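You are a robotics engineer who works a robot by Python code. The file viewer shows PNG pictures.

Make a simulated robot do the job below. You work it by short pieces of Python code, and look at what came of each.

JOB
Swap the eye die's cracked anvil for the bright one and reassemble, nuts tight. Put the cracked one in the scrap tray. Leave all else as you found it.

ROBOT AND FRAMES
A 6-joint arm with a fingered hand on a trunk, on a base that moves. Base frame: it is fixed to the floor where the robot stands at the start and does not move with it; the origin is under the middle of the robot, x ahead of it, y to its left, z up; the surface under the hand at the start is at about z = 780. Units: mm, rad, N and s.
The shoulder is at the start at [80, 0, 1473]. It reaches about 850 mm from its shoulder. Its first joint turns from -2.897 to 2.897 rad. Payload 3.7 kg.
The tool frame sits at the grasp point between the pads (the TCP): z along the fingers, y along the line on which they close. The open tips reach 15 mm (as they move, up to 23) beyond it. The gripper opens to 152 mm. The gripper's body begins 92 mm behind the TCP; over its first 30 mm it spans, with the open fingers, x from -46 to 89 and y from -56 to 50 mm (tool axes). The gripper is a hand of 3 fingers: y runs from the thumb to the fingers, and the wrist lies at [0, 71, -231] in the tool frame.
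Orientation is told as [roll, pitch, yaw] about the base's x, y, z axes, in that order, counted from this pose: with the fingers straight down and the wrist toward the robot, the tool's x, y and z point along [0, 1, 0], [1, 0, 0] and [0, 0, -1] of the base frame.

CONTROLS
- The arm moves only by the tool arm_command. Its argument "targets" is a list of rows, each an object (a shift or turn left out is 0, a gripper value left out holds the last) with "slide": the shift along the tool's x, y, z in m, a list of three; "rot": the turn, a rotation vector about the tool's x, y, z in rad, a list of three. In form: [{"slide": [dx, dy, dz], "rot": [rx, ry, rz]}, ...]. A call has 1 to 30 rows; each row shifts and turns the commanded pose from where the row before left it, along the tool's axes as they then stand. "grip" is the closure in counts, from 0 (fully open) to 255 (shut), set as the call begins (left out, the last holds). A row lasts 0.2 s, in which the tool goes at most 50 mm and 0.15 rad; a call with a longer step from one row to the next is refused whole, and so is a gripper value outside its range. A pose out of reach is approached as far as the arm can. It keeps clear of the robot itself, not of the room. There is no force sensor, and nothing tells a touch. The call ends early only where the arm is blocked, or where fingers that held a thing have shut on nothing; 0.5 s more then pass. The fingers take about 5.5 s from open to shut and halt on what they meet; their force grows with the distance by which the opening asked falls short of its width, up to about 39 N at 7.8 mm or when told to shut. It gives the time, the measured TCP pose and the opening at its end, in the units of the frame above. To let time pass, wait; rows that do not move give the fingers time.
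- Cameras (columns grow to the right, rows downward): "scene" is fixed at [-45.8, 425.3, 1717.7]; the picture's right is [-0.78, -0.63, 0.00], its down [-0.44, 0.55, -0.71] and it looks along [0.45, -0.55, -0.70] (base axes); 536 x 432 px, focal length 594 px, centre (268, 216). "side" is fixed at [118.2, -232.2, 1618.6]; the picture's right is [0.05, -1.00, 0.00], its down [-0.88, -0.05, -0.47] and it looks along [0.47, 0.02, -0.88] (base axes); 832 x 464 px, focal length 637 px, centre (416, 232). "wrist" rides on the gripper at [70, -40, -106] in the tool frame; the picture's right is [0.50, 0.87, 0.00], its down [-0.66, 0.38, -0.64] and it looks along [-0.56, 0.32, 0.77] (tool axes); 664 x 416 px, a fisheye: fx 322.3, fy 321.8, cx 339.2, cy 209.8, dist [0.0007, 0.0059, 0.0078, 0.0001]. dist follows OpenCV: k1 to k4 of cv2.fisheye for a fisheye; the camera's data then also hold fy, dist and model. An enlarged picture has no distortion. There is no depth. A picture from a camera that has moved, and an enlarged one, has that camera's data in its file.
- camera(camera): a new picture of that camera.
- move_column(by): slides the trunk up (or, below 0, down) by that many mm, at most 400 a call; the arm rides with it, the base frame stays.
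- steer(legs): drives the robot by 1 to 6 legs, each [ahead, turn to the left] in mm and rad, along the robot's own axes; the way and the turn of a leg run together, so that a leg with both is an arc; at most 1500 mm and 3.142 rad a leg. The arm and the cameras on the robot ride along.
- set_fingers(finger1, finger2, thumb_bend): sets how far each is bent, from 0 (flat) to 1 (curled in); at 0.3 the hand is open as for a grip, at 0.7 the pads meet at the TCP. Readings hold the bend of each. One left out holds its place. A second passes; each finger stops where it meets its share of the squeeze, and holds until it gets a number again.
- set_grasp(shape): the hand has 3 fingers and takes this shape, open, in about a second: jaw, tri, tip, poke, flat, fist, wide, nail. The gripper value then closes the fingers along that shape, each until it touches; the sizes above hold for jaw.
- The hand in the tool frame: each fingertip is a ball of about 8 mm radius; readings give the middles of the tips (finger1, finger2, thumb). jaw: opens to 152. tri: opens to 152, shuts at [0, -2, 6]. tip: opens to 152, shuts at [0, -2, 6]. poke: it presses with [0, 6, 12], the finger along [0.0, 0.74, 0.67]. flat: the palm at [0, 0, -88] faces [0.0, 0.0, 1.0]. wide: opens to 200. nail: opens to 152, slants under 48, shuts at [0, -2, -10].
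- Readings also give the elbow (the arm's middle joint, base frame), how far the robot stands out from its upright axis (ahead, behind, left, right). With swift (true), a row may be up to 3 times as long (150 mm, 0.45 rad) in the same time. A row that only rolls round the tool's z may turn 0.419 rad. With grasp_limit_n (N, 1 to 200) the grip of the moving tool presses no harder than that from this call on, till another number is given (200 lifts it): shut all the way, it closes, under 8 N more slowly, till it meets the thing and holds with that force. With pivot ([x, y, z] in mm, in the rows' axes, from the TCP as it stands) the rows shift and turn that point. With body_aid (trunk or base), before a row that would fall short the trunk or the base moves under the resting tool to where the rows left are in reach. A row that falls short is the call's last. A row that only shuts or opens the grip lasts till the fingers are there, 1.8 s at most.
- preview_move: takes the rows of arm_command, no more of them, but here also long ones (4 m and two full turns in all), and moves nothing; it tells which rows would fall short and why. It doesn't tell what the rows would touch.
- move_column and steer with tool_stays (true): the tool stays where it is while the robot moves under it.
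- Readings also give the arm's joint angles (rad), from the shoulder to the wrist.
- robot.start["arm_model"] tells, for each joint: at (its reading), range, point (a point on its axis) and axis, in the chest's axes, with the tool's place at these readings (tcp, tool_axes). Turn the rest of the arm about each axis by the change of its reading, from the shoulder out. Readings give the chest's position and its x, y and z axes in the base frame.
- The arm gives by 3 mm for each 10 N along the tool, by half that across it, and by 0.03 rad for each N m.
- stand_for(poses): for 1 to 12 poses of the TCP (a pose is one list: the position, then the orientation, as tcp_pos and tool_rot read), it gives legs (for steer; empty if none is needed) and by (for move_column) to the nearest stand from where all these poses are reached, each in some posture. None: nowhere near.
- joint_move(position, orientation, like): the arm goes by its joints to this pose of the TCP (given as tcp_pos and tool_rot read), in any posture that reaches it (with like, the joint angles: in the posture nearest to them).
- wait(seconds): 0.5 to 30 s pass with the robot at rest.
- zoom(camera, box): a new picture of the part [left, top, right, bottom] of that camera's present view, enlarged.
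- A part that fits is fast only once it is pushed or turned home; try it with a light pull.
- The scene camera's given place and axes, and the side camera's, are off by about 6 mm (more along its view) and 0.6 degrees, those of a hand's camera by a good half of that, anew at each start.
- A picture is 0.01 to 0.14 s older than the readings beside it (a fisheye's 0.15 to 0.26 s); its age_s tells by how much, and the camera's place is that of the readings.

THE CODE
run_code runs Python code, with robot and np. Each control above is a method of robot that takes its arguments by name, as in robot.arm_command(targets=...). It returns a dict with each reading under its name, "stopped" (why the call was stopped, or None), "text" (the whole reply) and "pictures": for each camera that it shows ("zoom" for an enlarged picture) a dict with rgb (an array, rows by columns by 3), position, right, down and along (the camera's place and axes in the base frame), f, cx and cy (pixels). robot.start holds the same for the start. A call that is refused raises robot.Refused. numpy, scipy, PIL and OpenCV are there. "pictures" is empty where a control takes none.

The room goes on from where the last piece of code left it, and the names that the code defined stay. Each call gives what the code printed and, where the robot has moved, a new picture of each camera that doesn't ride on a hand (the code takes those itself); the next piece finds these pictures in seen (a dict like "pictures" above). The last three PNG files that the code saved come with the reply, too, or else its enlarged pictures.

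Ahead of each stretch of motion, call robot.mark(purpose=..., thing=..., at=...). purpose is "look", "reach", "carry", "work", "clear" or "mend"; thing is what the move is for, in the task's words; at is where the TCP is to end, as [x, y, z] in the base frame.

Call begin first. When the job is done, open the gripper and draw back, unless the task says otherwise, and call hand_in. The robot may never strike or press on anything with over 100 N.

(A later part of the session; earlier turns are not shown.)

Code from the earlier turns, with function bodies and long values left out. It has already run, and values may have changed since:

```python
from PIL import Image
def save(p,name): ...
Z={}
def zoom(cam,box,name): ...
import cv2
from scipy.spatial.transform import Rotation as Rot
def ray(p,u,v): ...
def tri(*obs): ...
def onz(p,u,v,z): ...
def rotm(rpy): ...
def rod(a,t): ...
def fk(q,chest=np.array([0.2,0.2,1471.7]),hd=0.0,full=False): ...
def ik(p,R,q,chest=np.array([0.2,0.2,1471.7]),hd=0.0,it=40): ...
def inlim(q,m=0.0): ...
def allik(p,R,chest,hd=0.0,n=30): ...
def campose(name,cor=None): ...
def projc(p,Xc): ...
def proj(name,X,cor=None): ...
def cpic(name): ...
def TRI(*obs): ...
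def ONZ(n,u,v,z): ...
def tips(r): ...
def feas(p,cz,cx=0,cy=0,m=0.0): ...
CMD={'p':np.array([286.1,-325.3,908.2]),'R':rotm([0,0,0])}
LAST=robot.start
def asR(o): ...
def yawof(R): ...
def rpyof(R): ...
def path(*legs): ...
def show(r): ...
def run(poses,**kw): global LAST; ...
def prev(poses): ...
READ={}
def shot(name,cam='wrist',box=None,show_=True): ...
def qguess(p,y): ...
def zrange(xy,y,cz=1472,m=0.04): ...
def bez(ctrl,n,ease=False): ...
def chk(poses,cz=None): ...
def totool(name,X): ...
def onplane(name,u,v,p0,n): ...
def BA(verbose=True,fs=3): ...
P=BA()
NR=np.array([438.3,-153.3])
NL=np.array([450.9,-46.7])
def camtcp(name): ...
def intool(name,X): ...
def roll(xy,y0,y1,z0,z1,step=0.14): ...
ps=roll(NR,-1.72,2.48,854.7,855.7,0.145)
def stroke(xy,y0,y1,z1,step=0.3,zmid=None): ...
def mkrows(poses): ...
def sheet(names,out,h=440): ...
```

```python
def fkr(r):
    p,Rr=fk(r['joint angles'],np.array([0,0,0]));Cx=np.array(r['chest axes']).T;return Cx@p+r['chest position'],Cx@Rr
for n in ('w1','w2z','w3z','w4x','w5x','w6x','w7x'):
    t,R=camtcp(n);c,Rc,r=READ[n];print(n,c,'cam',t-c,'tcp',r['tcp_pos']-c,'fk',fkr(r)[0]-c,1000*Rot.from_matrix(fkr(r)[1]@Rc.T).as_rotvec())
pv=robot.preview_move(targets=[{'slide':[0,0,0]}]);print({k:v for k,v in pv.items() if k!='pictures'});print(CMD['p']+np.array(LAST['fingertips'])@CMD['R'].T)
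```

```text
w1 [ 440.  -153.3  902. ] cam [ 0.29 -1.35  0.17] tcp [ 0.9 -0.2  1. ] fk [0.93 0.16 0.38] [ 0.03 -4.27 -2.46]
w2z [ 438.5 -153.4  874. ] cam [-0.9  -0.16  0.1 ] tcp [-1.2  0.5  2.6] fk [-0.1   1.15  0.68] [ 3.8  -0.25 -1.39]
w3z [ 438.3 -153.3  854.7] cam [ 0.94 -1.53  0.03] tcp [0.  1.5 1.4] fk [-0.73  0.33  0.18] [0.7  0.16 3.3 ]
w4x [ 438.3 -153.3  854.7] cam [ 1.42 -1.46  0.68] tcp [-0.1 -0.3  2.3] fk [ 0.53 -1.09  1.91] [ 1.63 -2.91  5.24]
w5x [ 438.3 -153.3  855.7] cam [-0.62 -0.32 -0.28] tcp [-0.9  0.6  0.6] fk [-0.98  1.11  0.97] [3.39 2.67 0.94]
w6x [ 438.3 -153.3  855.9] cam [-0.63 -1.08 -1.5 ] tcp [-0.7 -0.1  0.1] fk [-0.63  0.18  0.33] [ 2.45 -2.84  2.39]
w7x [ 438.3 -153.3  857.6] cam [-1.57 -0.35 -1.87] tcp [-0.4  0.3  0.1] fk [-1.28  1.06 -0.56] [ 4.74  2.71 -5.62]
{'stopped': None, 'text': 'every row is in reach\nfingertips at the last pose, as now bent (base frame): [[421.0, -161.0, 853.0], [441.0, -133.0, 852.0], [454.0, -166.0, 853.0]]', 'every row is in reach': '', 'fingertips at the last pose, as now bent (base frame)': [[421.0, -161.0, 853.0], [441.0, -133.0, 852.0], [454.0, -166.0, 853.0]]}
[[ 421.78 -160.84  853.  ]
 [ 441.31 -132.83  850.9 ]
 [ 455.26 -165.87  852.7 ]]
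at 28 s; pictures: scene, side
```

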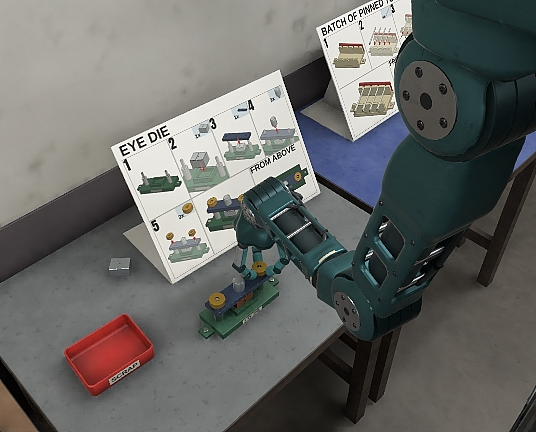

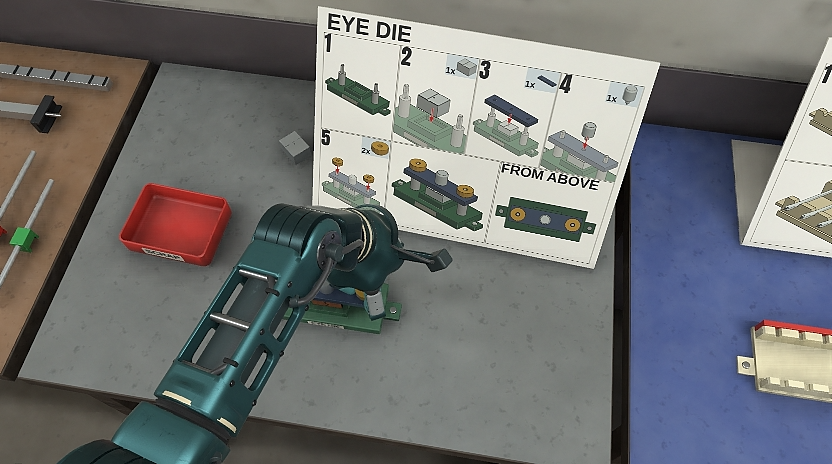

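```python
K=[7]
def look(tag=None):
    K[0]+=1;k=K[0]
    shot(f'w{k}x',box=[280,120,400,240],show_=False);shot(f'c{k}',cam='scene',box=CBOX,show_=False)
    t,R=camtcp(f'w{k}x');print('look',k,'camtcp',t,'err',t-CMD['p'],1000*Rot.from_matrix(R@CMD['R'].T).as_rotvec());return k
def show(r):
    print('t',r['clock'],'stop',r['stopped'],'err',np.array(r['tcp_pos'])-CMD['p'],'rerr',1000*Rot.from_matrix(rotm(r['tool_rot'])@CMD['R'].T).as_rotvec(),'w',r['grip_width'],'r',np.hypot(*np.array(r['fingertips'])[:,:2].T),'q',r['joint angles'],'chest',r['chest position'][2])
CBOX=[215,230,305,302]
rise=2.4
for i in range(2):
    run(stroke(NR,2.48,-3.28,855.9+rise,0.36,zmid=856.5+rise),grip=196);a=look()
    rise+=1.38
    run(stroke(NR,-3.28,2.48,856.5+rise,0.26),grip=255);b=look()
    sheet([f'w{a}x',f'w{b}x',f'c{b}'],f's{i}')
```

```text
t 33.3 stop None err [ 0.6 -0.1  0.8] rerr [-2.26 -1.7  -4.19] w 33.4 r [26.07 26.44 24.61] q [0.459, 0.075, 0.0, 1.454, 0.264, -0.871, 2.719] chest 1473.2
look 8 camtcp [ 438.63 -153.95  856.45] err [ 0.33 -0.65 -1.85] [-3.75 -2.52 -2.24]
t 39.4 stop None err [ 0.    1.2  -0.08] rerr [0.7  5.79 0.01] w 23.3 r [18.48 21.09 19.8 ] q [0.347, 0.08, 0.0, 1.452, -0.262, -0.881, -2.731] chest 1473.2
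look 9 camtcp [ 437.08 -154.05  858.01] err [-1.22 -0.75 -2.27] [-1.5   6.96  1.08]
t 44.5 stop None err [ 1.1  -0.2   0.22] rerr [ 2.12  0.71 -2.19] w 33.3 r [24.97 26.44 26.  ] q [0.463, 0.08, 0.0, 1.454, 0.269, -0.88, 2.719] chest 1473.2
look 10 camtcp [ 440.14 -153.51  859.78] err [ 1.84 -0.21  0.1 ] [ 2.6  -0.45 -1.18]
t 50.5 stop None err [-0.1  -0.8   0.94] rerr [-8.95  3.15  2.99] w 24.4 r [19.42 21.34 19.81] q [0.344, 0.073, 0.0, 1.468, -0.269, -0.883, -2.73] chest 1472.9
look 11 camtcp [ 438.03 -153.88  860.53] err [-0.27 -0.58 -1.13] [-8.47 -0.12  2.37]
at 51 s; pictures: scene, side, s0.png, s1.png
```

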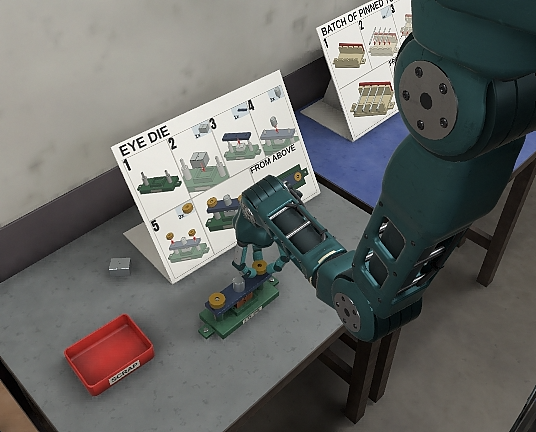

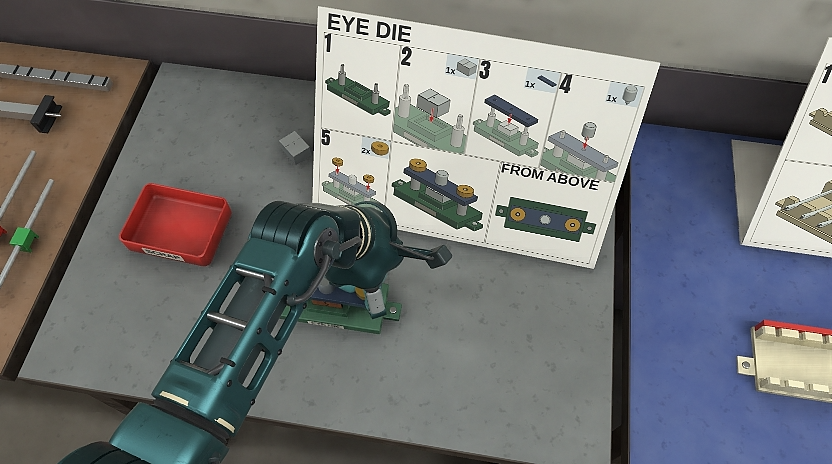

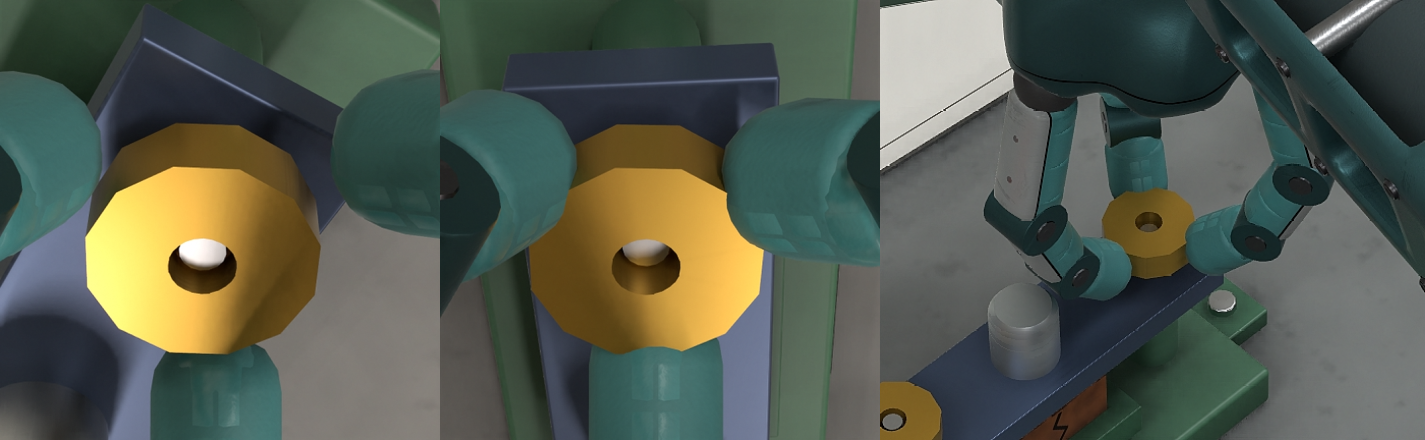

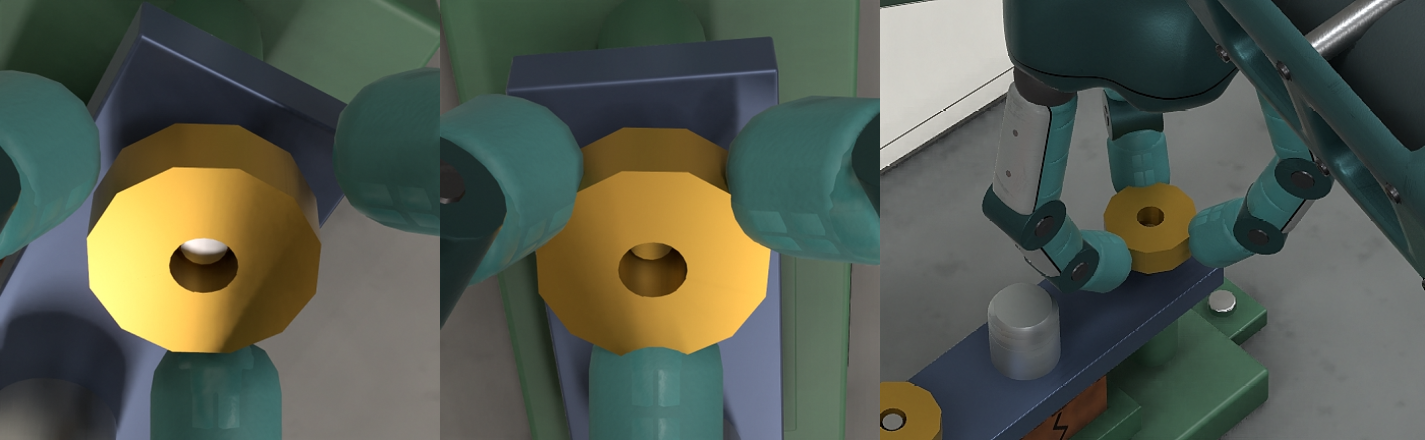

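```python
from scipy import ndimage as ndi
def hole(name,uv,rmin,rmax):
    """outline of the hole in a flat face: walk inward along rays till the colour leaves the face's"""
    im=ndi.gaussian_filter(np.asarray(Z[name]['rgb']).astype(float),(0.6,0.6,0));c=np.array(uv,float)
    for it in range(2):
        pts_=[]
        for a in np.linspace(0,2*np.pi,72,endpoint=False):
            rs=np.arange(rmax,rmin,-0.2);xy=c+np.outer(rs,[np.cos(a),np.sin(a)])
            v=np.stack([ndi.map_coordinates(im[...,k],[xy[:,1],xy[:,0]],order=1) for k in range(3)],1)
            g=np.linalg.norm(v[5:]-v[:-5],axis=1);j=np.nonzero(g>max(6,0.3*g.max()))[0]
            if len(j):
                j=j[0];j+=np.argmax(g[j:j+12]);pts_.append((xy[j+2]+xy[j+3])/2)
        pts_=np.array(pts_,np.float32)
        for k in range(3):
            e=cv2.fitEllipse(pts_);t=np.radians(e[2]);d=(pts_-e[0])@np.array([[np.cos(t),-np.sin(t)],[np.sin(t),np.cos(t)]]);res=np.abs(np.hypot(d[:,0]/e[1][0]*2,d[:,1]/e[1][1]*2)-1)
            pts_=pts_[res<=np.percentile(res,88)]
        c=np.array(e[0])
    return c,np.array(e[1])
def onaxis(name,uv,xy):
    o,d=ray(cpic(name),*uv);t=((np.array(xy)-o[:2])@d[:2])/(d[:2]@d[:2]);X=o+t*d;n=np.array([-d[1],d[0]])/np.hypot(*d[:2]);return round(X[2],2),round((X[:2]-xy)@n,2)
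for n,uv in (('cd',(361,61)),('c1',(289,252)),('c4',(264,224)),('c5',(264,222)),('c7',(264,220)),('c9',(264,218)),('c11',(266,212))):
    c,ax=hole(n,uv,5,20);print(n,c,ax,onaxis(n,c,NR))
for n,uv in (('w3x',(300,392)),('w4x',(305,395)),('w5x',(307,402)),('w6x',(306,414)),('w7x',(304,413)),('w8x',(305,402)),('w9x',(310,402)),('w10x',(307,400)),('w11x',(321,407))):
    c,ax=hole(n,uv,30,70);print(n,c,ax,onaxis(n,c,NR))
save(Z['w11x'],'w11x.png')
```

```text
cd [360.69  59.02] [15.23 21.43] (np.float64(853.06), np.float64(0.4))
c1 [288.75 251.45] [16.34 21.59] (np.float64(852.8), np.float64(0.37))
c4 [264.03 223.74] [20.03 26.81] (np.float64(853.04), np.float64(0.34))
c5 [263.96 222.27] [20.29 26.79] (np.float64(853.76), np.float64(0.35))
c7 [264.04 219.69] [20.31 26.68] (np.float64(855.02), np.float64(0.32))
c9 [263.9  217.48] [20.1  26.92] (np.float64(856.1), np.float64(0.35))
c11 [265.51 212.29] [20.33 26.46] (np.float64(858.62), np.float64(-0.18))
w3x [299.44 391.83] [ 83.42 104.51] (np.float64(849.87), np.float64(-2.49))
w4x [305.34 395.68] [ 83.86 104.98] (np.float64(852.25), np.float64(-0.26))
w5x [306.51 402.41] [ 83.11 104.18] (np.float64(853.75), np.float64(-1.44))
w6x [305.53 414.33] [ 82.36 103.65] (np.float64(853.86), np.float64(-1.09))
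w7x [303.55 413.34] [ 83.53 104.5 ] (np.float64(855.29), np.float64(-0.73))
w8x [304.87 401.22] [ 82.85 103.62] (np.float64(854.21), np.float64(-2.23))
w9x [310.39 402.54] [ 83.38 103.96] (np.float64(855.62), np.float64(-0.59))
w10x [306.83 400.32] [ 82.52 103.48] (np.float64(857.29), np.float64(-3.63))
w11x [320.58 406.85] [ 83.07 104.02] (np.float64(859.12), np.float64(-0.67))
at 51 s; pictures: w11x.png
```

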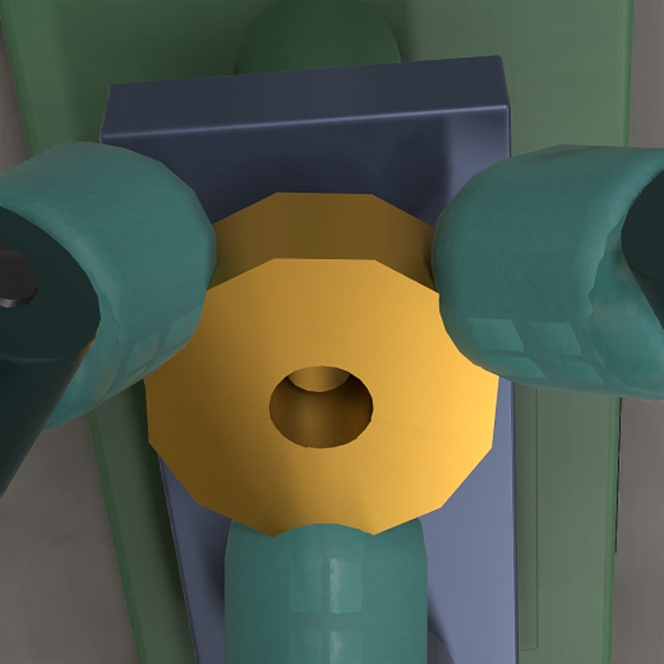

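```python
print('table',onaxis('cd',(188,406),P['baseFL'][:2]),onaxis('cd',(106,405),P['tabFL'][:2]),onaxis('sd',(109,364),P['baseFL'][:2]),onaxis('w2z',(286,32),P['baseBR'][:2]))
U=np.r_[NL-NR,0];U/=np.linalg.norm(U);N=np.array([U[1],-U[0],0]);C=np.r_[(NL+NR)/2,0]
PK=C-92*N;PR=(PK-47*U)[:2];PL=(PK+47*U)[:2];print(PR,PL)
robot.mark(purpose='carry',thing='right nut',at=[*PR,796])
run(path(([*NR,866],None,2.2),([*NR,880],None,5)));a=look();sheet([f'w{a}x',f'c{a}'],'s0')
ps=bez([[*CMD['p'],2.48],[*(NR-[45,-8]),886,1.8],[*PR,865,1.2],[*PR,804,0.5]],15);Q=chk(ps);print(np.c_[[p for p,_ in ps],Q[:,[3,5]]])
```

```text
table (np.float64(780.21), np.float64(0.03)) (np.float64(780.44), np.float64(0.33)) (np.float64(779.57), np.float64(0.41)) (np.float64(777.56), np.float64(-0.28))
[ 347.72 -135.88] [358.75 -42.53]
t 52.0 stop None err [-0.3 -0.6  0.5] rerr [-4.21 -0.52 -2.  ] w 24.4 r [20.12 20.39 19.81] q [0.347, 0.068, 0.0, 1.546, -0.25, -0.955, -2.754] chest 1472.9
look 12 camtcp [ 437.64 -154.3   880.74] err [-0.66 -1.    0.74] [-1.93  0.65  1.17]
############### end [ 0.3   0.21  0.    1.06 -0.49 -1.77 -0.78] min q4 1.06 min q6 -1.77 max|q7| 2.58 maxstep 11.7 mm 0.139 rad
[[ 429.31 -151.68  880.84    1.57   -1.  ]
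 [ 420.38 -150.05  880.93    1.58   -1.07]
 [ 411.6  -148.42  880.26    1.59   -1.14]
 [ 403.05 -146.8   878.79    1.59   -1.21]
 [ 394.82 -145.23  876.52    1.58   -1.28]
 [ 386.98 -143.71  873.41    1.57   -1.36]
 [ 379.61 -142.27  869.44    1.55   -1.43]
 [ 372.81 -140.93  864.59    1.52   -1.5 ]
 [ 366.64 -139.71  858.83    1.48   -1.56]
 [ 361.2  -138.62  852.15    1.44   -1.62]
 [ 356.57 -137.68  844.51    1.39   -1.68]
 [ 352.82 -136.92  835.9     1.33   -1.72]
 [ 350.04 -136.35  826.3     1.25   -1.75]
 [ 348.31 -136.    815.67    1.16   -1.77]
 [ 347.72 -135.88  804.      1.06   -1.77]]
at 52 s; pictures: scene, side, s0.png
```

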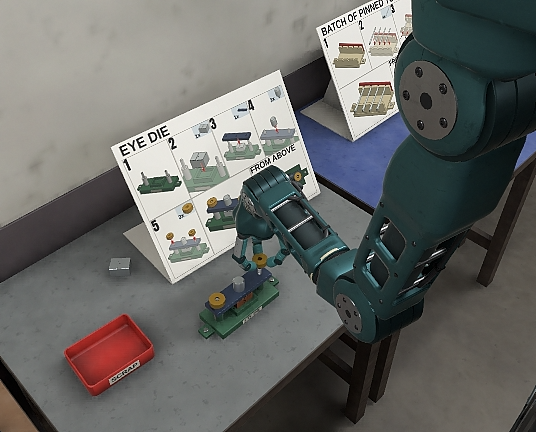

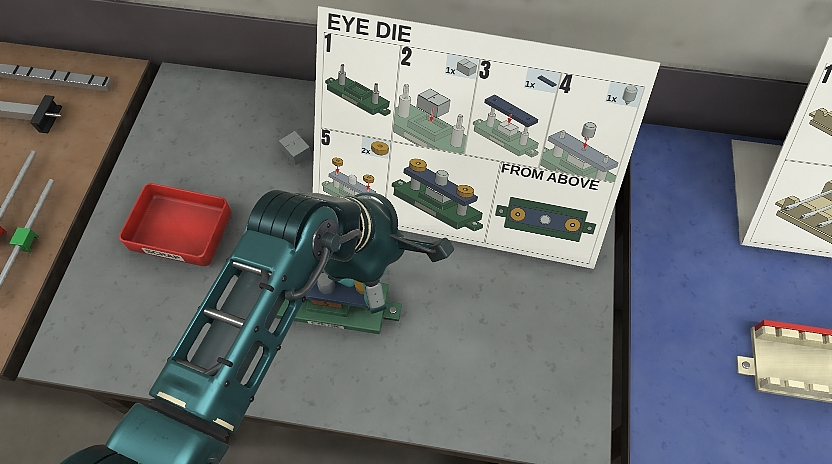

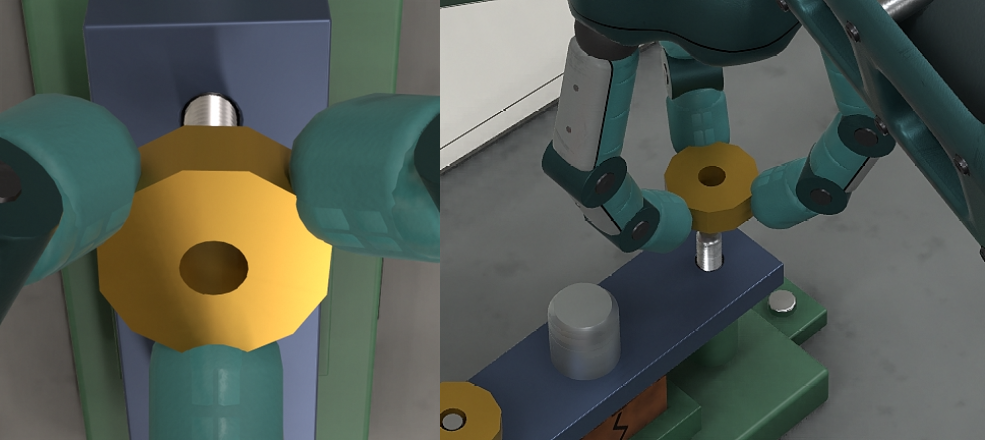

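```python
ps2=ps+[(np.array([*PR,z]),rotm([0,0,0.5])) for z in (799,796.4)]
run(ps2);CBOX=[240,290,330,362];a=look();sheet([f'w{a}x',f'c{a}'],'s0')
print(hole('w12x',(322,404),30,70),hole(f'w{a}x',(322,404),30,70))
```

```text
t 55.9 stop None err [-1.02  0.48  0.5 ] rerr [1.75 0.96 3.  ] w 23.4 r [20.12 20.39 19.81] q [0.3, 0.225, 0.0, 1.005, -0.487, -1.737, -0.759] chest 1473.0
look 13 camtcp [ 347.86 -136.67  795.76] err [ 0.14 -0.79 -0.64] [-1.19 -1.59  2.25]
(array([322.12, 403.94]), array([ 82.05, 103.85])) (array([322.33, 402.27]), array([ 83.09, 103.92]))
at 56 s; pictures: scene, side, s0.png
```

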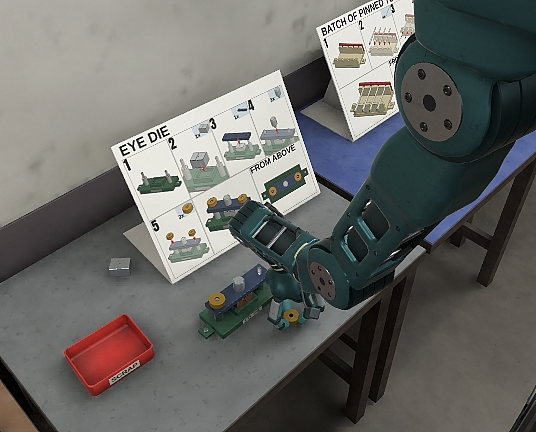

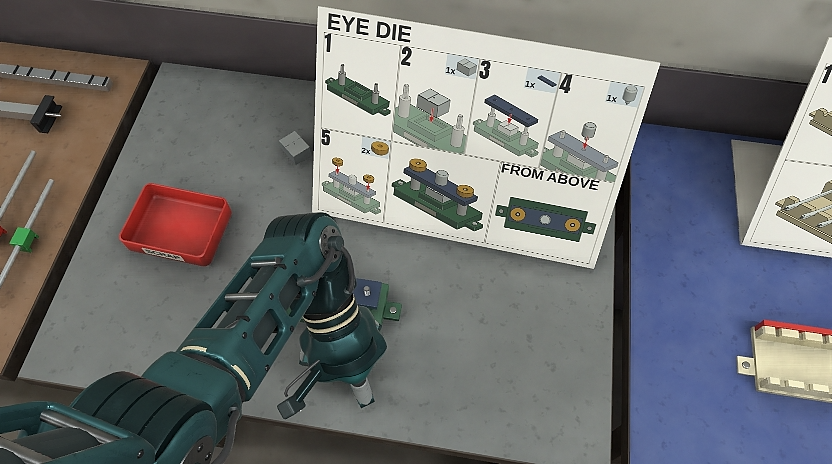

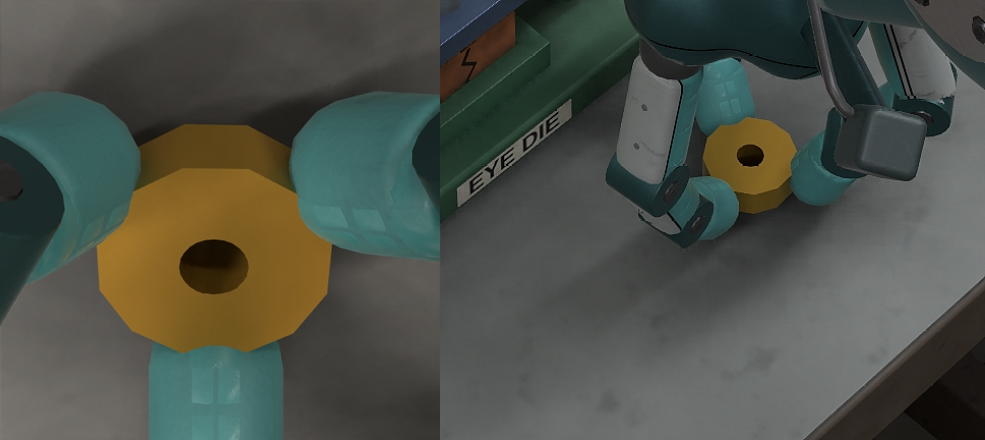

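```python
robot.mark(purpose='clear',thing='right nut',at=[*PR,815])
run([(CMD['p'],CMD['R'])],grip=192);a=look();sheet([f'w{a}x',f'c{a}'],'s0')
for n in ('c13','c14'):
    c,ax=hole(n,(304,152),5,20);print(n,c,ax,onaxis(n,c,PR))
print(hole(f'w{a}x',(322,404),30,70))
for uv in [(224,299),(272,305),(319,350),(331,421),(319,453),(287,473),(243,468),(170,398),(160,357),(171,323)]:
    d=ONZ('w1y',*uv,852.3)[:2]-ONZ('w1y',246,396,852.3)[:2];print(round(np.hypot(*d[:2]),2),round(np.degrees(np.arctan2(d[1],d[0]))%30,1),end=' | ')
print()
for xy in (PR,[365,-100],[380,-70],[400,-55],NL):
    print(xy,[zrange(xy,y,1475,0.02) for y in (0.5,0,-0.5,-1,-1.5,-2)])
c,ax=hole('cd',(158,210),5,20);print(c,onaxis('cd',c,NL),ONZ('cd',*c,852.8),ONZ('cd',360.7,59.5,852.8))
for uv in ((173,122),(640,191)):
    c,ax=hole('sd',uv,12,28);print(c,ONZ('sd',*c,852.3))
```

```text
t 57.2 stop None err [0.68 0.38 0.  ] rerr [1.75 0.96 3.  ] w 35.8 r [26.65 27.91 27.1 ] q [0.3, 0.225, 0.0, 1.002, -0.487, -1.733, -0.757] chest 1473.0
look 14 camtcp [ 346.85 -137.38  794.61] err [-0.87 -1.51 -1.79] [ 0.04 -1.56  4.45]
c13 [304.69 152.16] [21.63 26.73] (np.float64(795.9), np.float64(-0.41))
c14 [304.73 152.18] [21.73 26.73] (np.float64(795.89), np.float64(-0.42))
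(array([322.47, 410.06]), array([ 83.09, 104.4 ]))
16.8 6.1 | 19.29 10.5 | 19.05 12.1 | 15.61 29.4 | 14.94 29.8 | 15.15 24.6 | 15.47 21.4 | 15.01 18.2 | 15.0 19.3 | 15.19 20.4 | 
[ 347.72 -135.88] [(780, 860), (780, 825), (780, 820), (780, 830), (780, 865), (780, 950)]
[365, -100] [(780, 850), (780, 820), (780, 820), (780, 835), (780, 885), (780, 980)]
[380, -70] [(780, 840), (780, 825), (780, 825), (780, 845), (780, 905), (780, 1005)]
[400, -55] [(780, 845), (785, 830), (785, 830), (780, 855), (780, 920), (780, 1005)]
[450.9 -46.7] [(820, 870), (835, 860), (830, 860), (810, 885), (785, 950), (780, 1005)]
[157.37 210.4 ] (np.float64(852.58), np.float64(0.34)) [451.01 -46.33 852.8 ] [ 438.59 -153.03  852.8 ]
[172.35 121.35] [450.76 -46.34 852.3 ]
[639.24 191.7 ] [ 438.08 -152.94  852.3 ]
at 57 s; pictures: scene, side, s0.png
```

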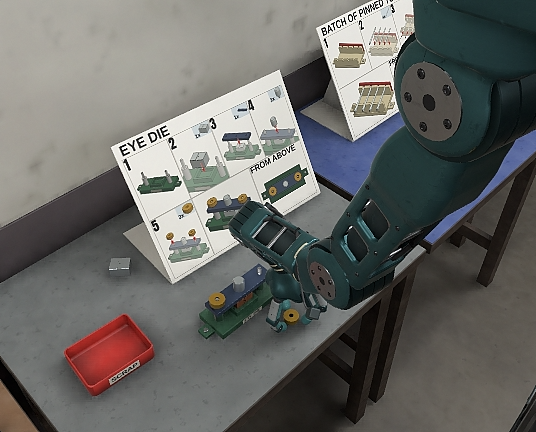

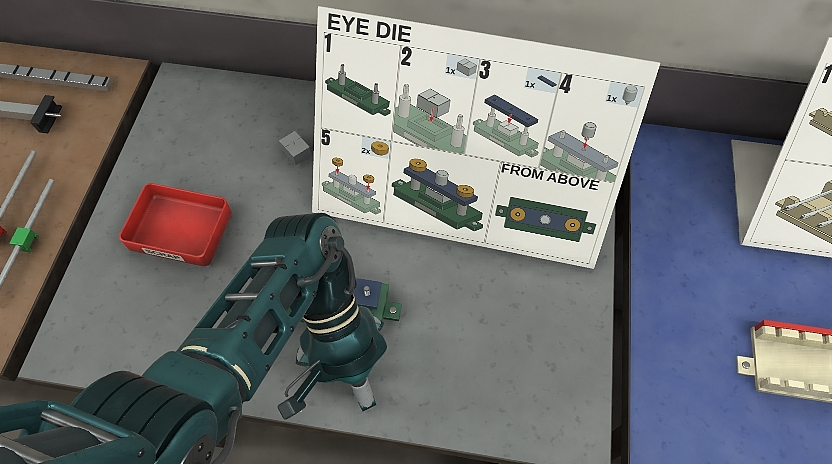

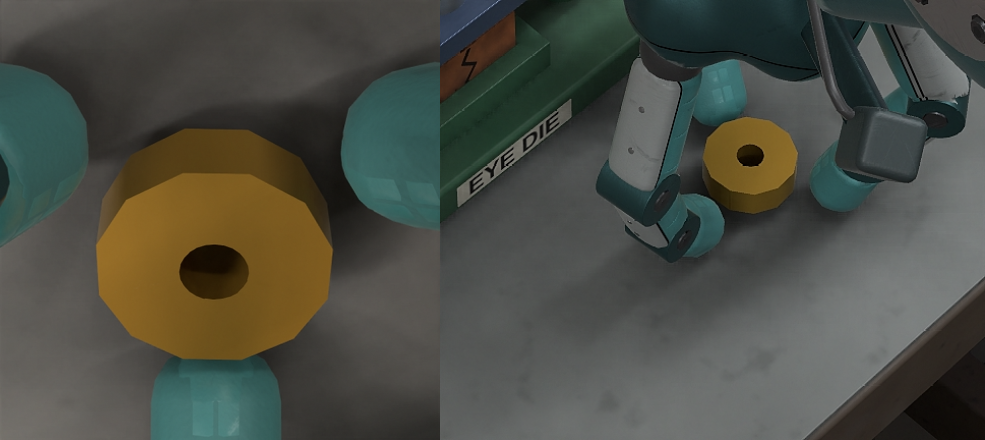

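```python
from scipy.interpolate import PchipInterpolator
def spl(way,v=22,wv=0.14):
    """smooth path through waypoints [x,y,z,yaw], the first being the present pose"""
    W=np.array(way,float);d=np.diff(W,axis=0);s=np.r_[0,np.cumsum(np.maximum(np.linalg.norm(d[:,:3],axis=1)/v,np.abs(d[:,3])/wv))]
    f=PchipInterpolator(s,W);ss=np.linspace(0,s[-1],600);F=f(ss);d=np.diff(F,axis=0)
    t=np.r_[0,np.cumsum(np.maximum(np.linalg.norm(d[:,:3],axis=1)/v,np.abs(d[:,3])/wv))];n=int(np.ceil(t[-1]))
    return [(w_[:3],rotm([0,0,w_[3]])) for w_ in f(np.interp(np.arange(1,n+1)/n*t[-1],t,ss))]
ps=spl([[*CMD['p'],0.5],[*PR,813,0.1],[352,-122,822,-0.8],[370,-92,856,-1.5],[405,-62,884,-2.2],[*NL,876,-3.02]]);Q=chk(ps);print(len(ps));prev(ps)
robot.mark(purpose='reach',thing='left nut',at=[*NL,855])
run(ps);CBOX=[172,260,262,332];a=look();shot('w15z',box=[230,50,450,290]);sheet([f'w{a}x',f'c{a}'],'s0')
print(hole('w2x',(317,429),25,60),hole(f'w{a}x',(322,265),25,62))
```

```text
########################## end [ 0.18  0.03  0.    1.58  0.24 -0.94  2.76] min q4 1.00 min q6 -1.99 max|q7| 2.76 maxstep 11.8 mm 0.135 rad
26
every row is in reach
fingertips at the last pose, as now bent (base frame): [[439.0, -71.0, 871.0], [433.0, -25.0, 870.0], [477.0, -43.0, 870.0]]
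t 62.9 stop None err [-0.6  0.7  0.8] rerr [-0.73  5.96  0.  ] w 35.0 r [26.65 27.91 27.1 ] q [0.176, 0.024, 0.0, 1.585, 0.234, -0.951, 2.772] chest 1473.6
look 15 camtcp [451.06 -46.6  875.39] err [ 0.16  0.1  -0.61] [-1.2   7.63 -0.35]
(array([317.21, 429.22]), array([77.8 , 91.63])) (array([310.32, 266.33]), array([79.64, 93.77]))
at 63 s; pictures: scene, side, w15z.png, s0.png
```

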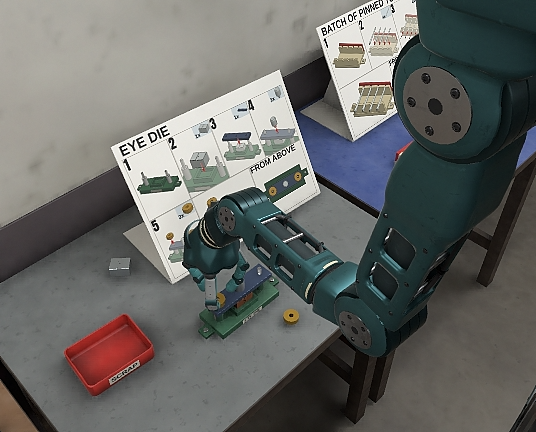

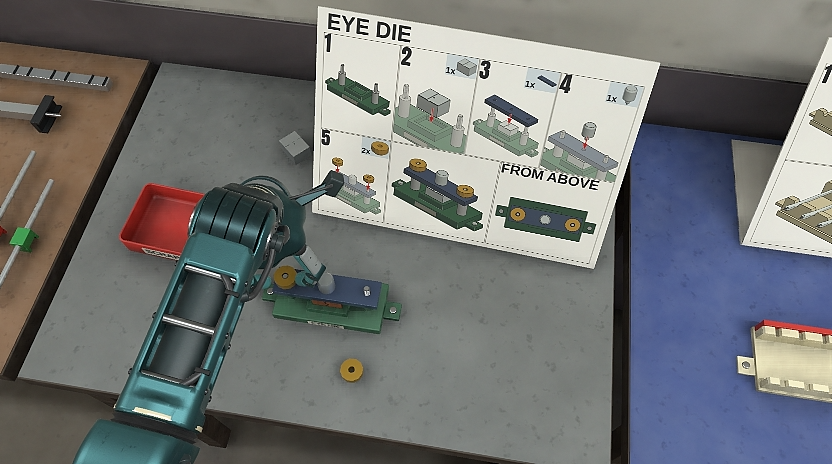

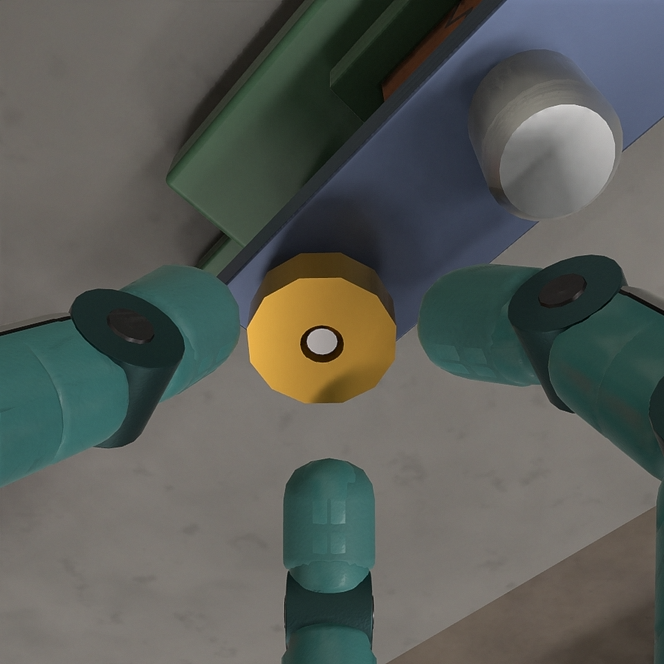

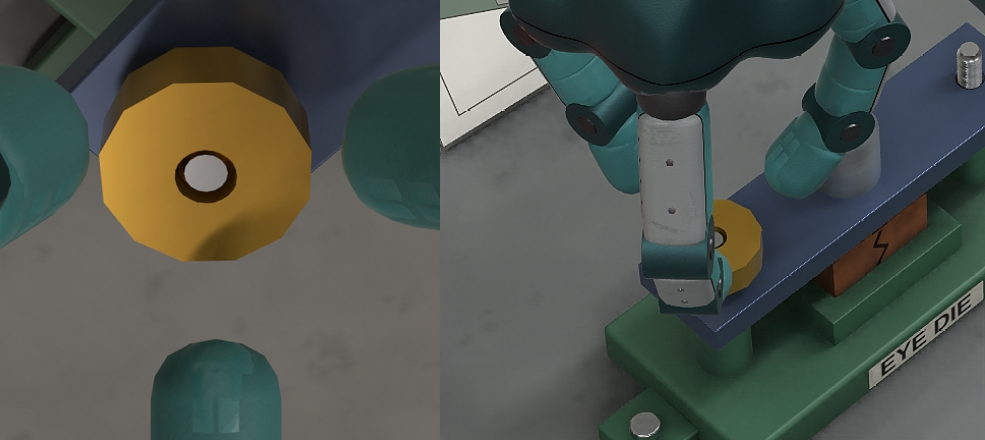

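```python
DL=NL+[1.0,0.7]
run(path(([*DL,855.2],-3.02,7)))
robot.mark(purpose='work',thing='left nut',at=[*DL,861])
ps=[(CMD['p'].copy(),CMD['R'].copy())]+roll(DL,-3.02,-0.1,855.2,855.6,0.147);chk(ps)
run(ps,grip=255,grasp_limit_n=25);a=look()
ps=roll(DL,-0.1,2.74,855.6,855.6,0.24);chk(ps)
run(ps,grasp_limit_n=12);b=look()
sheet([f'w{a}x',f'w{b}x',f'c{b}'],'s0')
for k in (a,b): print(hole(f'w{k}x',(320,400),30,72))
```

```text
t 64.0 stop None err [-0.8  0.6  2.6] rerr [-4.46  3.48  3.01] w 35.0 r [26.43 27.91 27.1 ] q [0.175, 0.035, 0.0, 1.496, 0.244, -0.873, 2.749] chest 1472.9
##################### end [ 0.12  0.55  0.    0.71 -0.01 -1.96 -0.02] min q4 0.71 min q6 -1.96 max|q7| 2.74 maxstep 0.0 mm 0.146 rad
t 69.2 stop None err [-1.4  0.8 -0.2] rerr [-1.09 -0.9   4.  ] w 23.0 r [19.95 19.59 19.3 ] q [0.117, 0.536, 0.0, 0.731, -0.014, -1.967, -0.021] chest 1472.9
look 16 camtcp [450.56 -44.53 855.58] err [-1.34  1.47 -0.02] [-2.   -0.92  4.35]
############ end [ 0.06  0.04  0.    1.49 -0.28 -0.88 -2.69] min q4 0.74 min q6 -1.95 max|q7| 2.69 maxstep 0.0 mm 0.237 rad
t 72.0 stop None err [0.  1.4 1.4] rerr [-5.63 -3.04  0.99] w 22.5 r [19.95 20.68 19.3 ] q [0.056, 0.035, 0.0, 1.492, -0.293, -0.876, -2.684] chest 1472.9
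look 17 camtcp [453.01 -45.99 855.62] err [1.11 0.01 0.02] [-4.34 -3.52  0.07]
(array([328.3, 407.9]), array([ 83.86, 104.81]))
(array([333.1, 411.2]), array([ 83.58, 104.02]))
at 72 s; pictures: scene, side, s0.png
```

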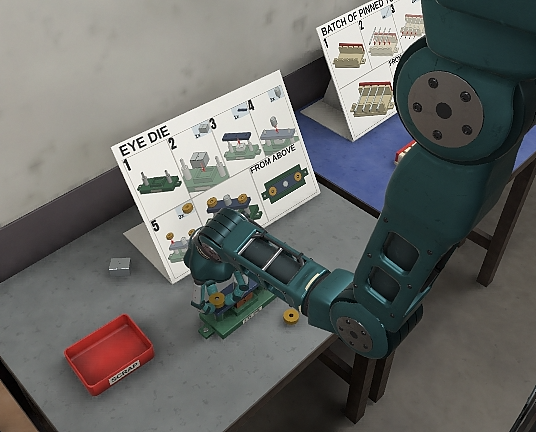

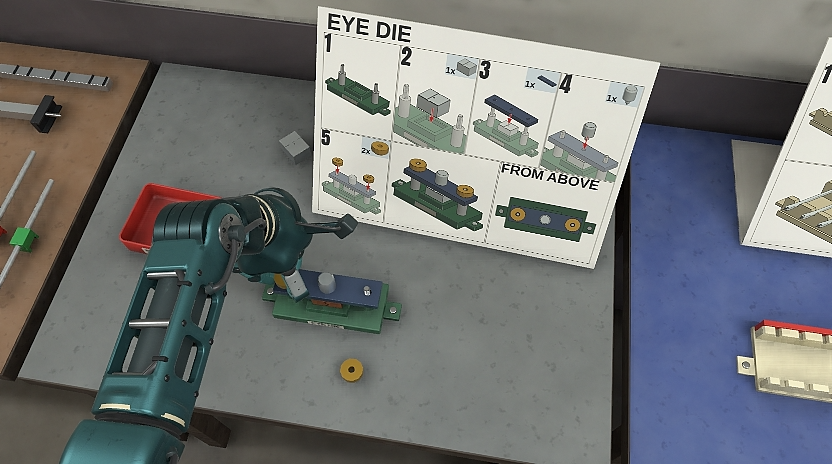

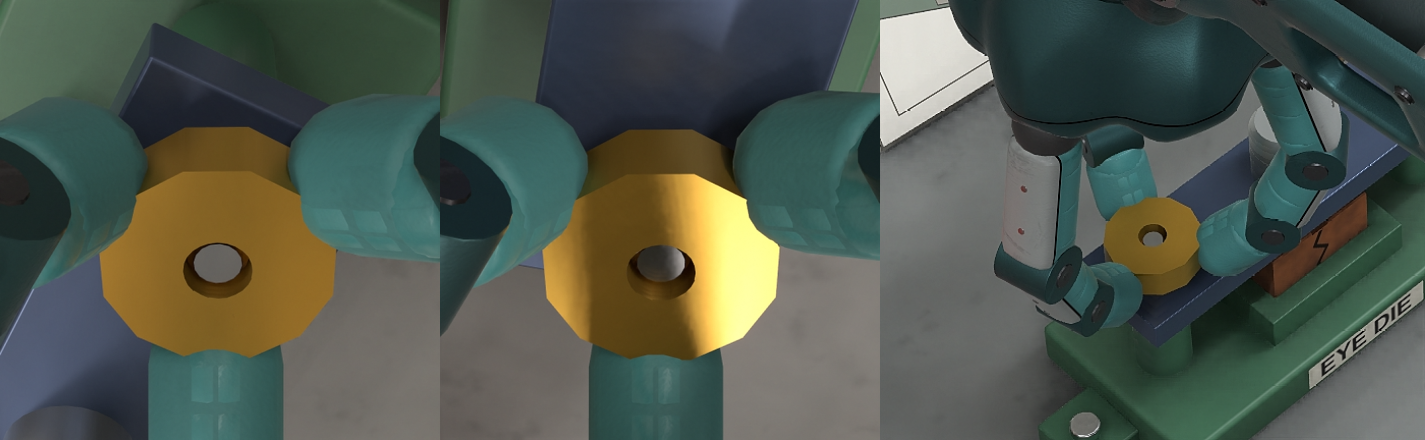

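```python
DL=NL+[0.8,0.5]
rise=1.1;ks=[17]
for i in range(3):
    ps=stroke(DL,2.74,-3.02,855.7+rise,0.36,zmid=856.2+rise);run(ps,grip=195)
    rise+=1.15
    ps=stroke(DL,-3.02,2.74,856.2+rise+(1.0 if i==2 else 0),0.26,zmid=855.5+rise);run(ps,grip=255);ks.append(look())
for k in ks:
    c,ax=hole(f'c{k}',(268,232-2.4*(k-17)),5,20);print(k,c,ax,onaxis(f'c{k}',c,NL),hole(f'w{k}x',(325,405),30,72))
sheet([f'w{ks[-2]}x',f'w{ks[-1]}x',f'c{ks[-1]}'],'s0')
```

```text
t 77.1 stop None err [ 0.6  0.5 -0.2] rerr [-0.87 -1.11 -1.  ] w 33.8 r [25.25 26.71 25.9 ] q [0.18, 0.033, 0.0, 1.497, 0.251, -0.869, 2.744] chest 1474.1
t 83.2 stop None err [ 0.2  -0.2  -1.15] rerr [-1.98  3.01  0.  ] w 24.6 r [20.07 22.19 19.11] q [0.058, 0.033, 0.0, 1.501, -0.286, -0.89, -2.691] chest 1472.0
look 18 camtcp [451.56 -47.82 857.35] err [-0.14 -1.62 -1.1 ] [-0.98  2.63 -1.25]
t 88.3 stop None err [ 0.5   0.3  -0.35] rerr [ 6.44 -3.24  1.01] w 33.4 r [26.58 26.01 25.5 ] q [0.182, 0.03, 0.0, 1.504, 0.26, -0.874, 2.74] chest 1472.1
t 94.6 stop None err [-0.6  0.5  0.5] rerr [-4.22  2.86  6.  ] w 21.8 r [19.75 21.12 18.61] q [0.059, 0.033, 0.0, 1.506, -0.279, -0.89, -2.704] chest 1472.6
look 19 camtcp [451.67 -47.24 857.85] err [-0.03 -1.04 -1.75] [-2.25  2.95  7.06]
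t 99.8 stop None err [-0.2  0.8  0.6] rerr [2.98 0.37 1.  ] w 33.8 r [25.24 26.5  25.7 ] q [0.182, 0.031, 0.0, 1.506, 0.257, -0.88, 2.744] chest 1472.9
t 105.9 stop None err [ 0.5  -0.5   0.25] rerr [-1.17 -2.76  1.  ] w 23.6 r [19.47 21.07 18.7 ] q [0.058, 0.033, 0.0, 1.517, -0.281, -0.901, -2.7] chest 1472.9
look 20 camtcp [452.43 -47.58 861.99] err [ 0.73 -1.38  0.24] [-0.2   0.16  2.44]
17 [267.49 230.57] [22.19 28.13] (np.float64(853.74), np.float64(0.33)) (array([333.13, 411.25]), array([ 83.55, 104.02]))
18 [267.38 228.42] [22.16 28.16] (np.float64(854.79), np.float64(0.3)) (array([324.87, 411.32]), array([ 83.1 , 103.27]))
19 [267.16 226.02] [21.99 28.19] (np.float64(855.98), np.float64(0.3)) (array([326.03, 410.87]), array([ 83.18, 103.65]))
20 [265.6  216.68] [21.95 28.41] (np.float64(860.6), np.float64(0.51)) (array([330.63, 414.08]), array([ 82.69, 104.65]))
at 106 s; pictures: scene, side, s0.png
```

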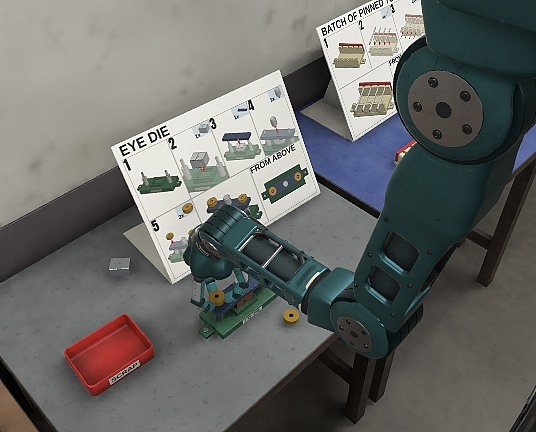

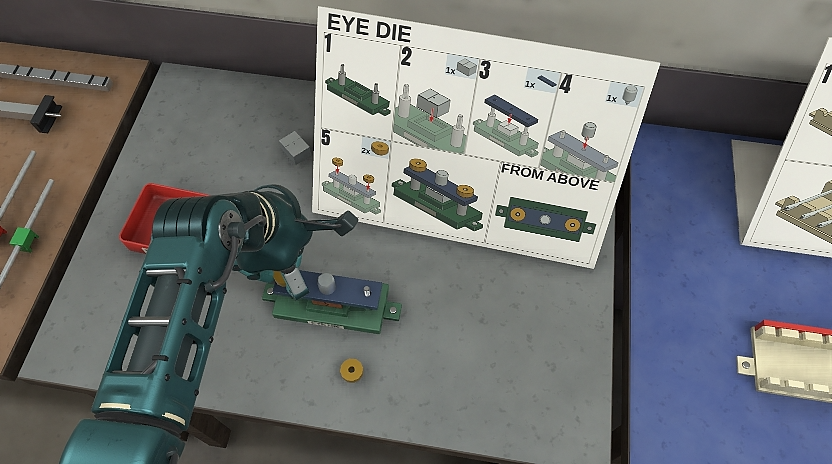

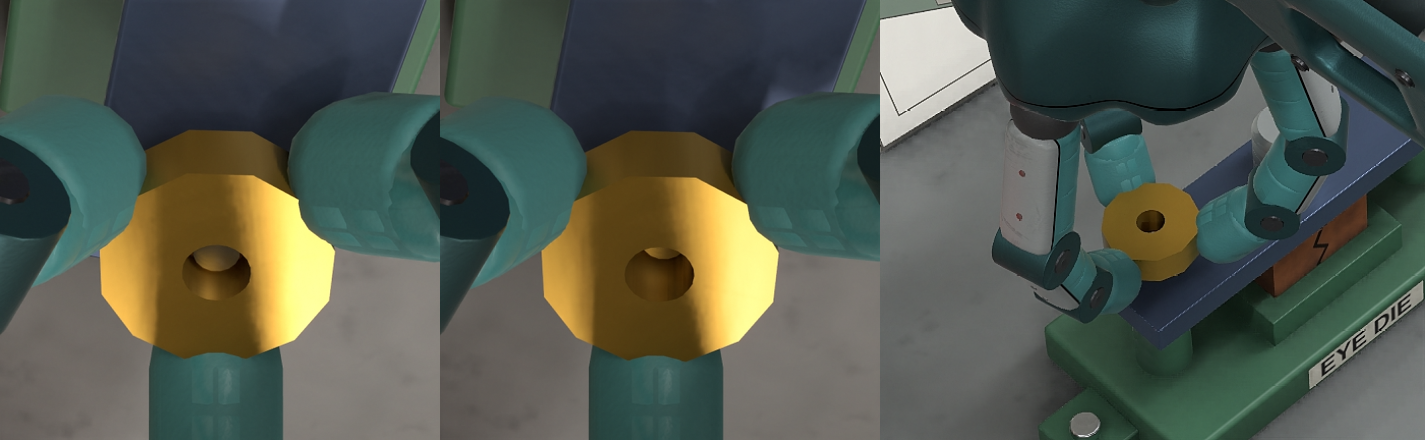

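```python
robot.mark(purpose='carry',thing='left nut',at=[*PL,796])
ps=path(([*DL,868],None,3))+spl([[*DL,868,2.74],[*DL,879,2.66],[410,-45,878,2.05],[372,-43,856,1.35],[*PL,806,0.56],[*PL,800,0.5]])+[(np.array([*PL,796.5]),rotm([0,0,0.5]))]
chk(ps);run(ps);CBOX=[212,315,302,387];a=look();sheet([f'w{a}x',f'c{a}'],'s0')
print(hole(f'w{a}x',(325,410),30,72))
```

```text
##################### end [ 0.02  0.21  0.    1.02 -0.34 -1.85 -0.51] min q4 1.02 min q6 -1.88 max|q7| 2.71 maxstep 12.0 mm 0.132 rad
t 110.6 stop None err [0.05 1.53 0.7 ] rerr [ 0.08 -2.23 -1.  ] w 23.3 r [19.47 21.1  18.7 ] q [0.021, 0.209, 0.0, 1.026, -0.339, -1.85, -0.511] chest 1472.9
look 21 camtcp [358.44 -42.2  795.83] err [-0.31  0.33 -0.67] [ 0.05 -0.51 -0.14]
(array([329.73, 414.19]), array([ 82.74, 104.61]))
at 111 s; pictures: scene, side, s0.png
```

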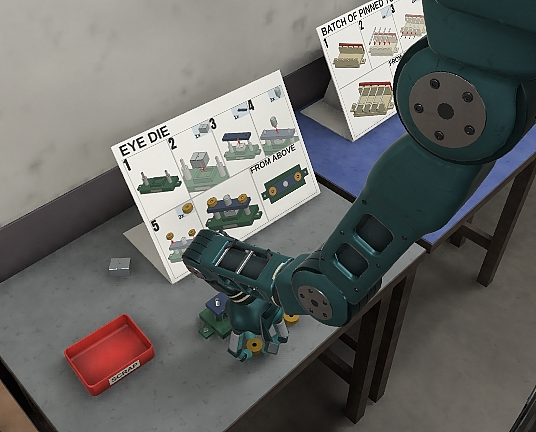

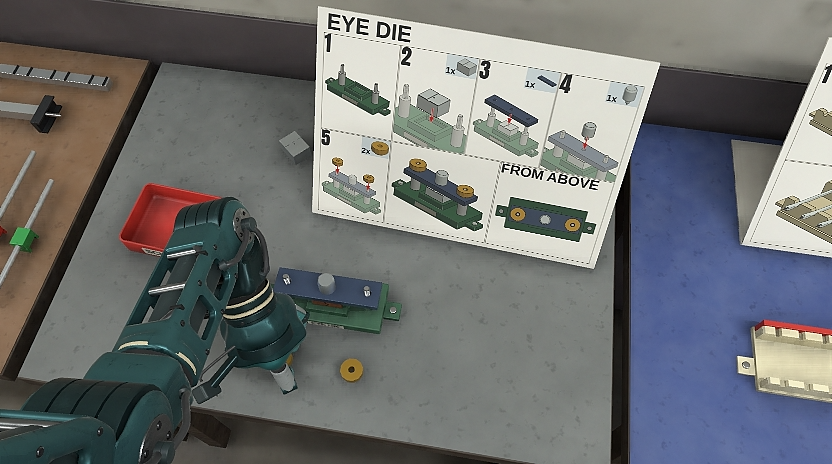

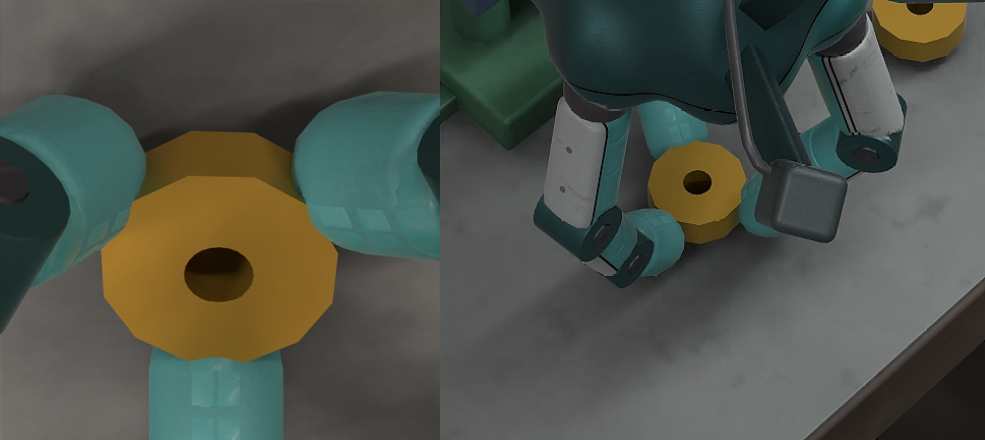

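```python
shot('sd2',cam='side',box=[262,255,407,335])
robot.mark(purpose='clear',thing='left nut',at=[*PL,815])
YP=np.arctan2(N[1],N[0])-np.pi;GP=(C-7.8*N)[:2]+[0.7,0.4];print(YP,GP)
ps=spl([[*CMD['p'],0.5],[*PL,813,0.15],[361,-48,822,-0.6],[372,-62,858,-1.4],[400,-82,886,-2.3],[*GP,882,YP]],wv=0.145);Q=chk(ps);print(len(ps));prev(ps)
run([(CMD['p'].copy(),CMD['R'].copy())],grip=198)
robot.mark(purpose='reach',thing='plate with the punch',at=[*GP,839])
run(ps,grip=136);CBOX=[190,245,290,335];a=look();shot('w22z',box=[190,30,490,330]);shot('c22z',cam='scene',box=[190,235,290,335])
```

```text
-3.2592456454088965 [437.55 -98.68]
###666#################### end [ 0.3   0.01  0.    1.62  0.15 -0.95  2.91] min q4 1.06 min q6 -2.02 max|q7| 2.91 maxstep 8.5 mm 0.145 rad
26
every row is in reach
fingertips at the last pose, as now bent (base frame): [[425.0, -114.0, 876.0], [428.0, -80.0, 876.0], [456.0, -101.0, 876.0]]
t 111.7 stop None err [-0.25  1.43  0.9 ] rerr [-0.88 -0.48  1.  ] w 32.8 r [25.99 25.02 24.6 ] q [0.023, 0.209, 0.0, 1.028, -0.34, -1.85, -0.513] chest 1472.9
t 117.3 stop None err [ 1.15  0.18 -0.1 ] rerr [-3.1  -0.65  3.06] w 69.9 r [43.97 43.25 43.9 ] q [0.3, 0.007, 0.0, 1.62, 0.143, -0.942, 2.913] chest 1472.9
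look 22 camtcp [ 436.93 -100.42  880.45] err [-0.62 -1.73 -1.55] [-3.61  0.59  2.27]
at 117 s; pictures: scene, side, sd2.png, w22z.png, c22z.png
```

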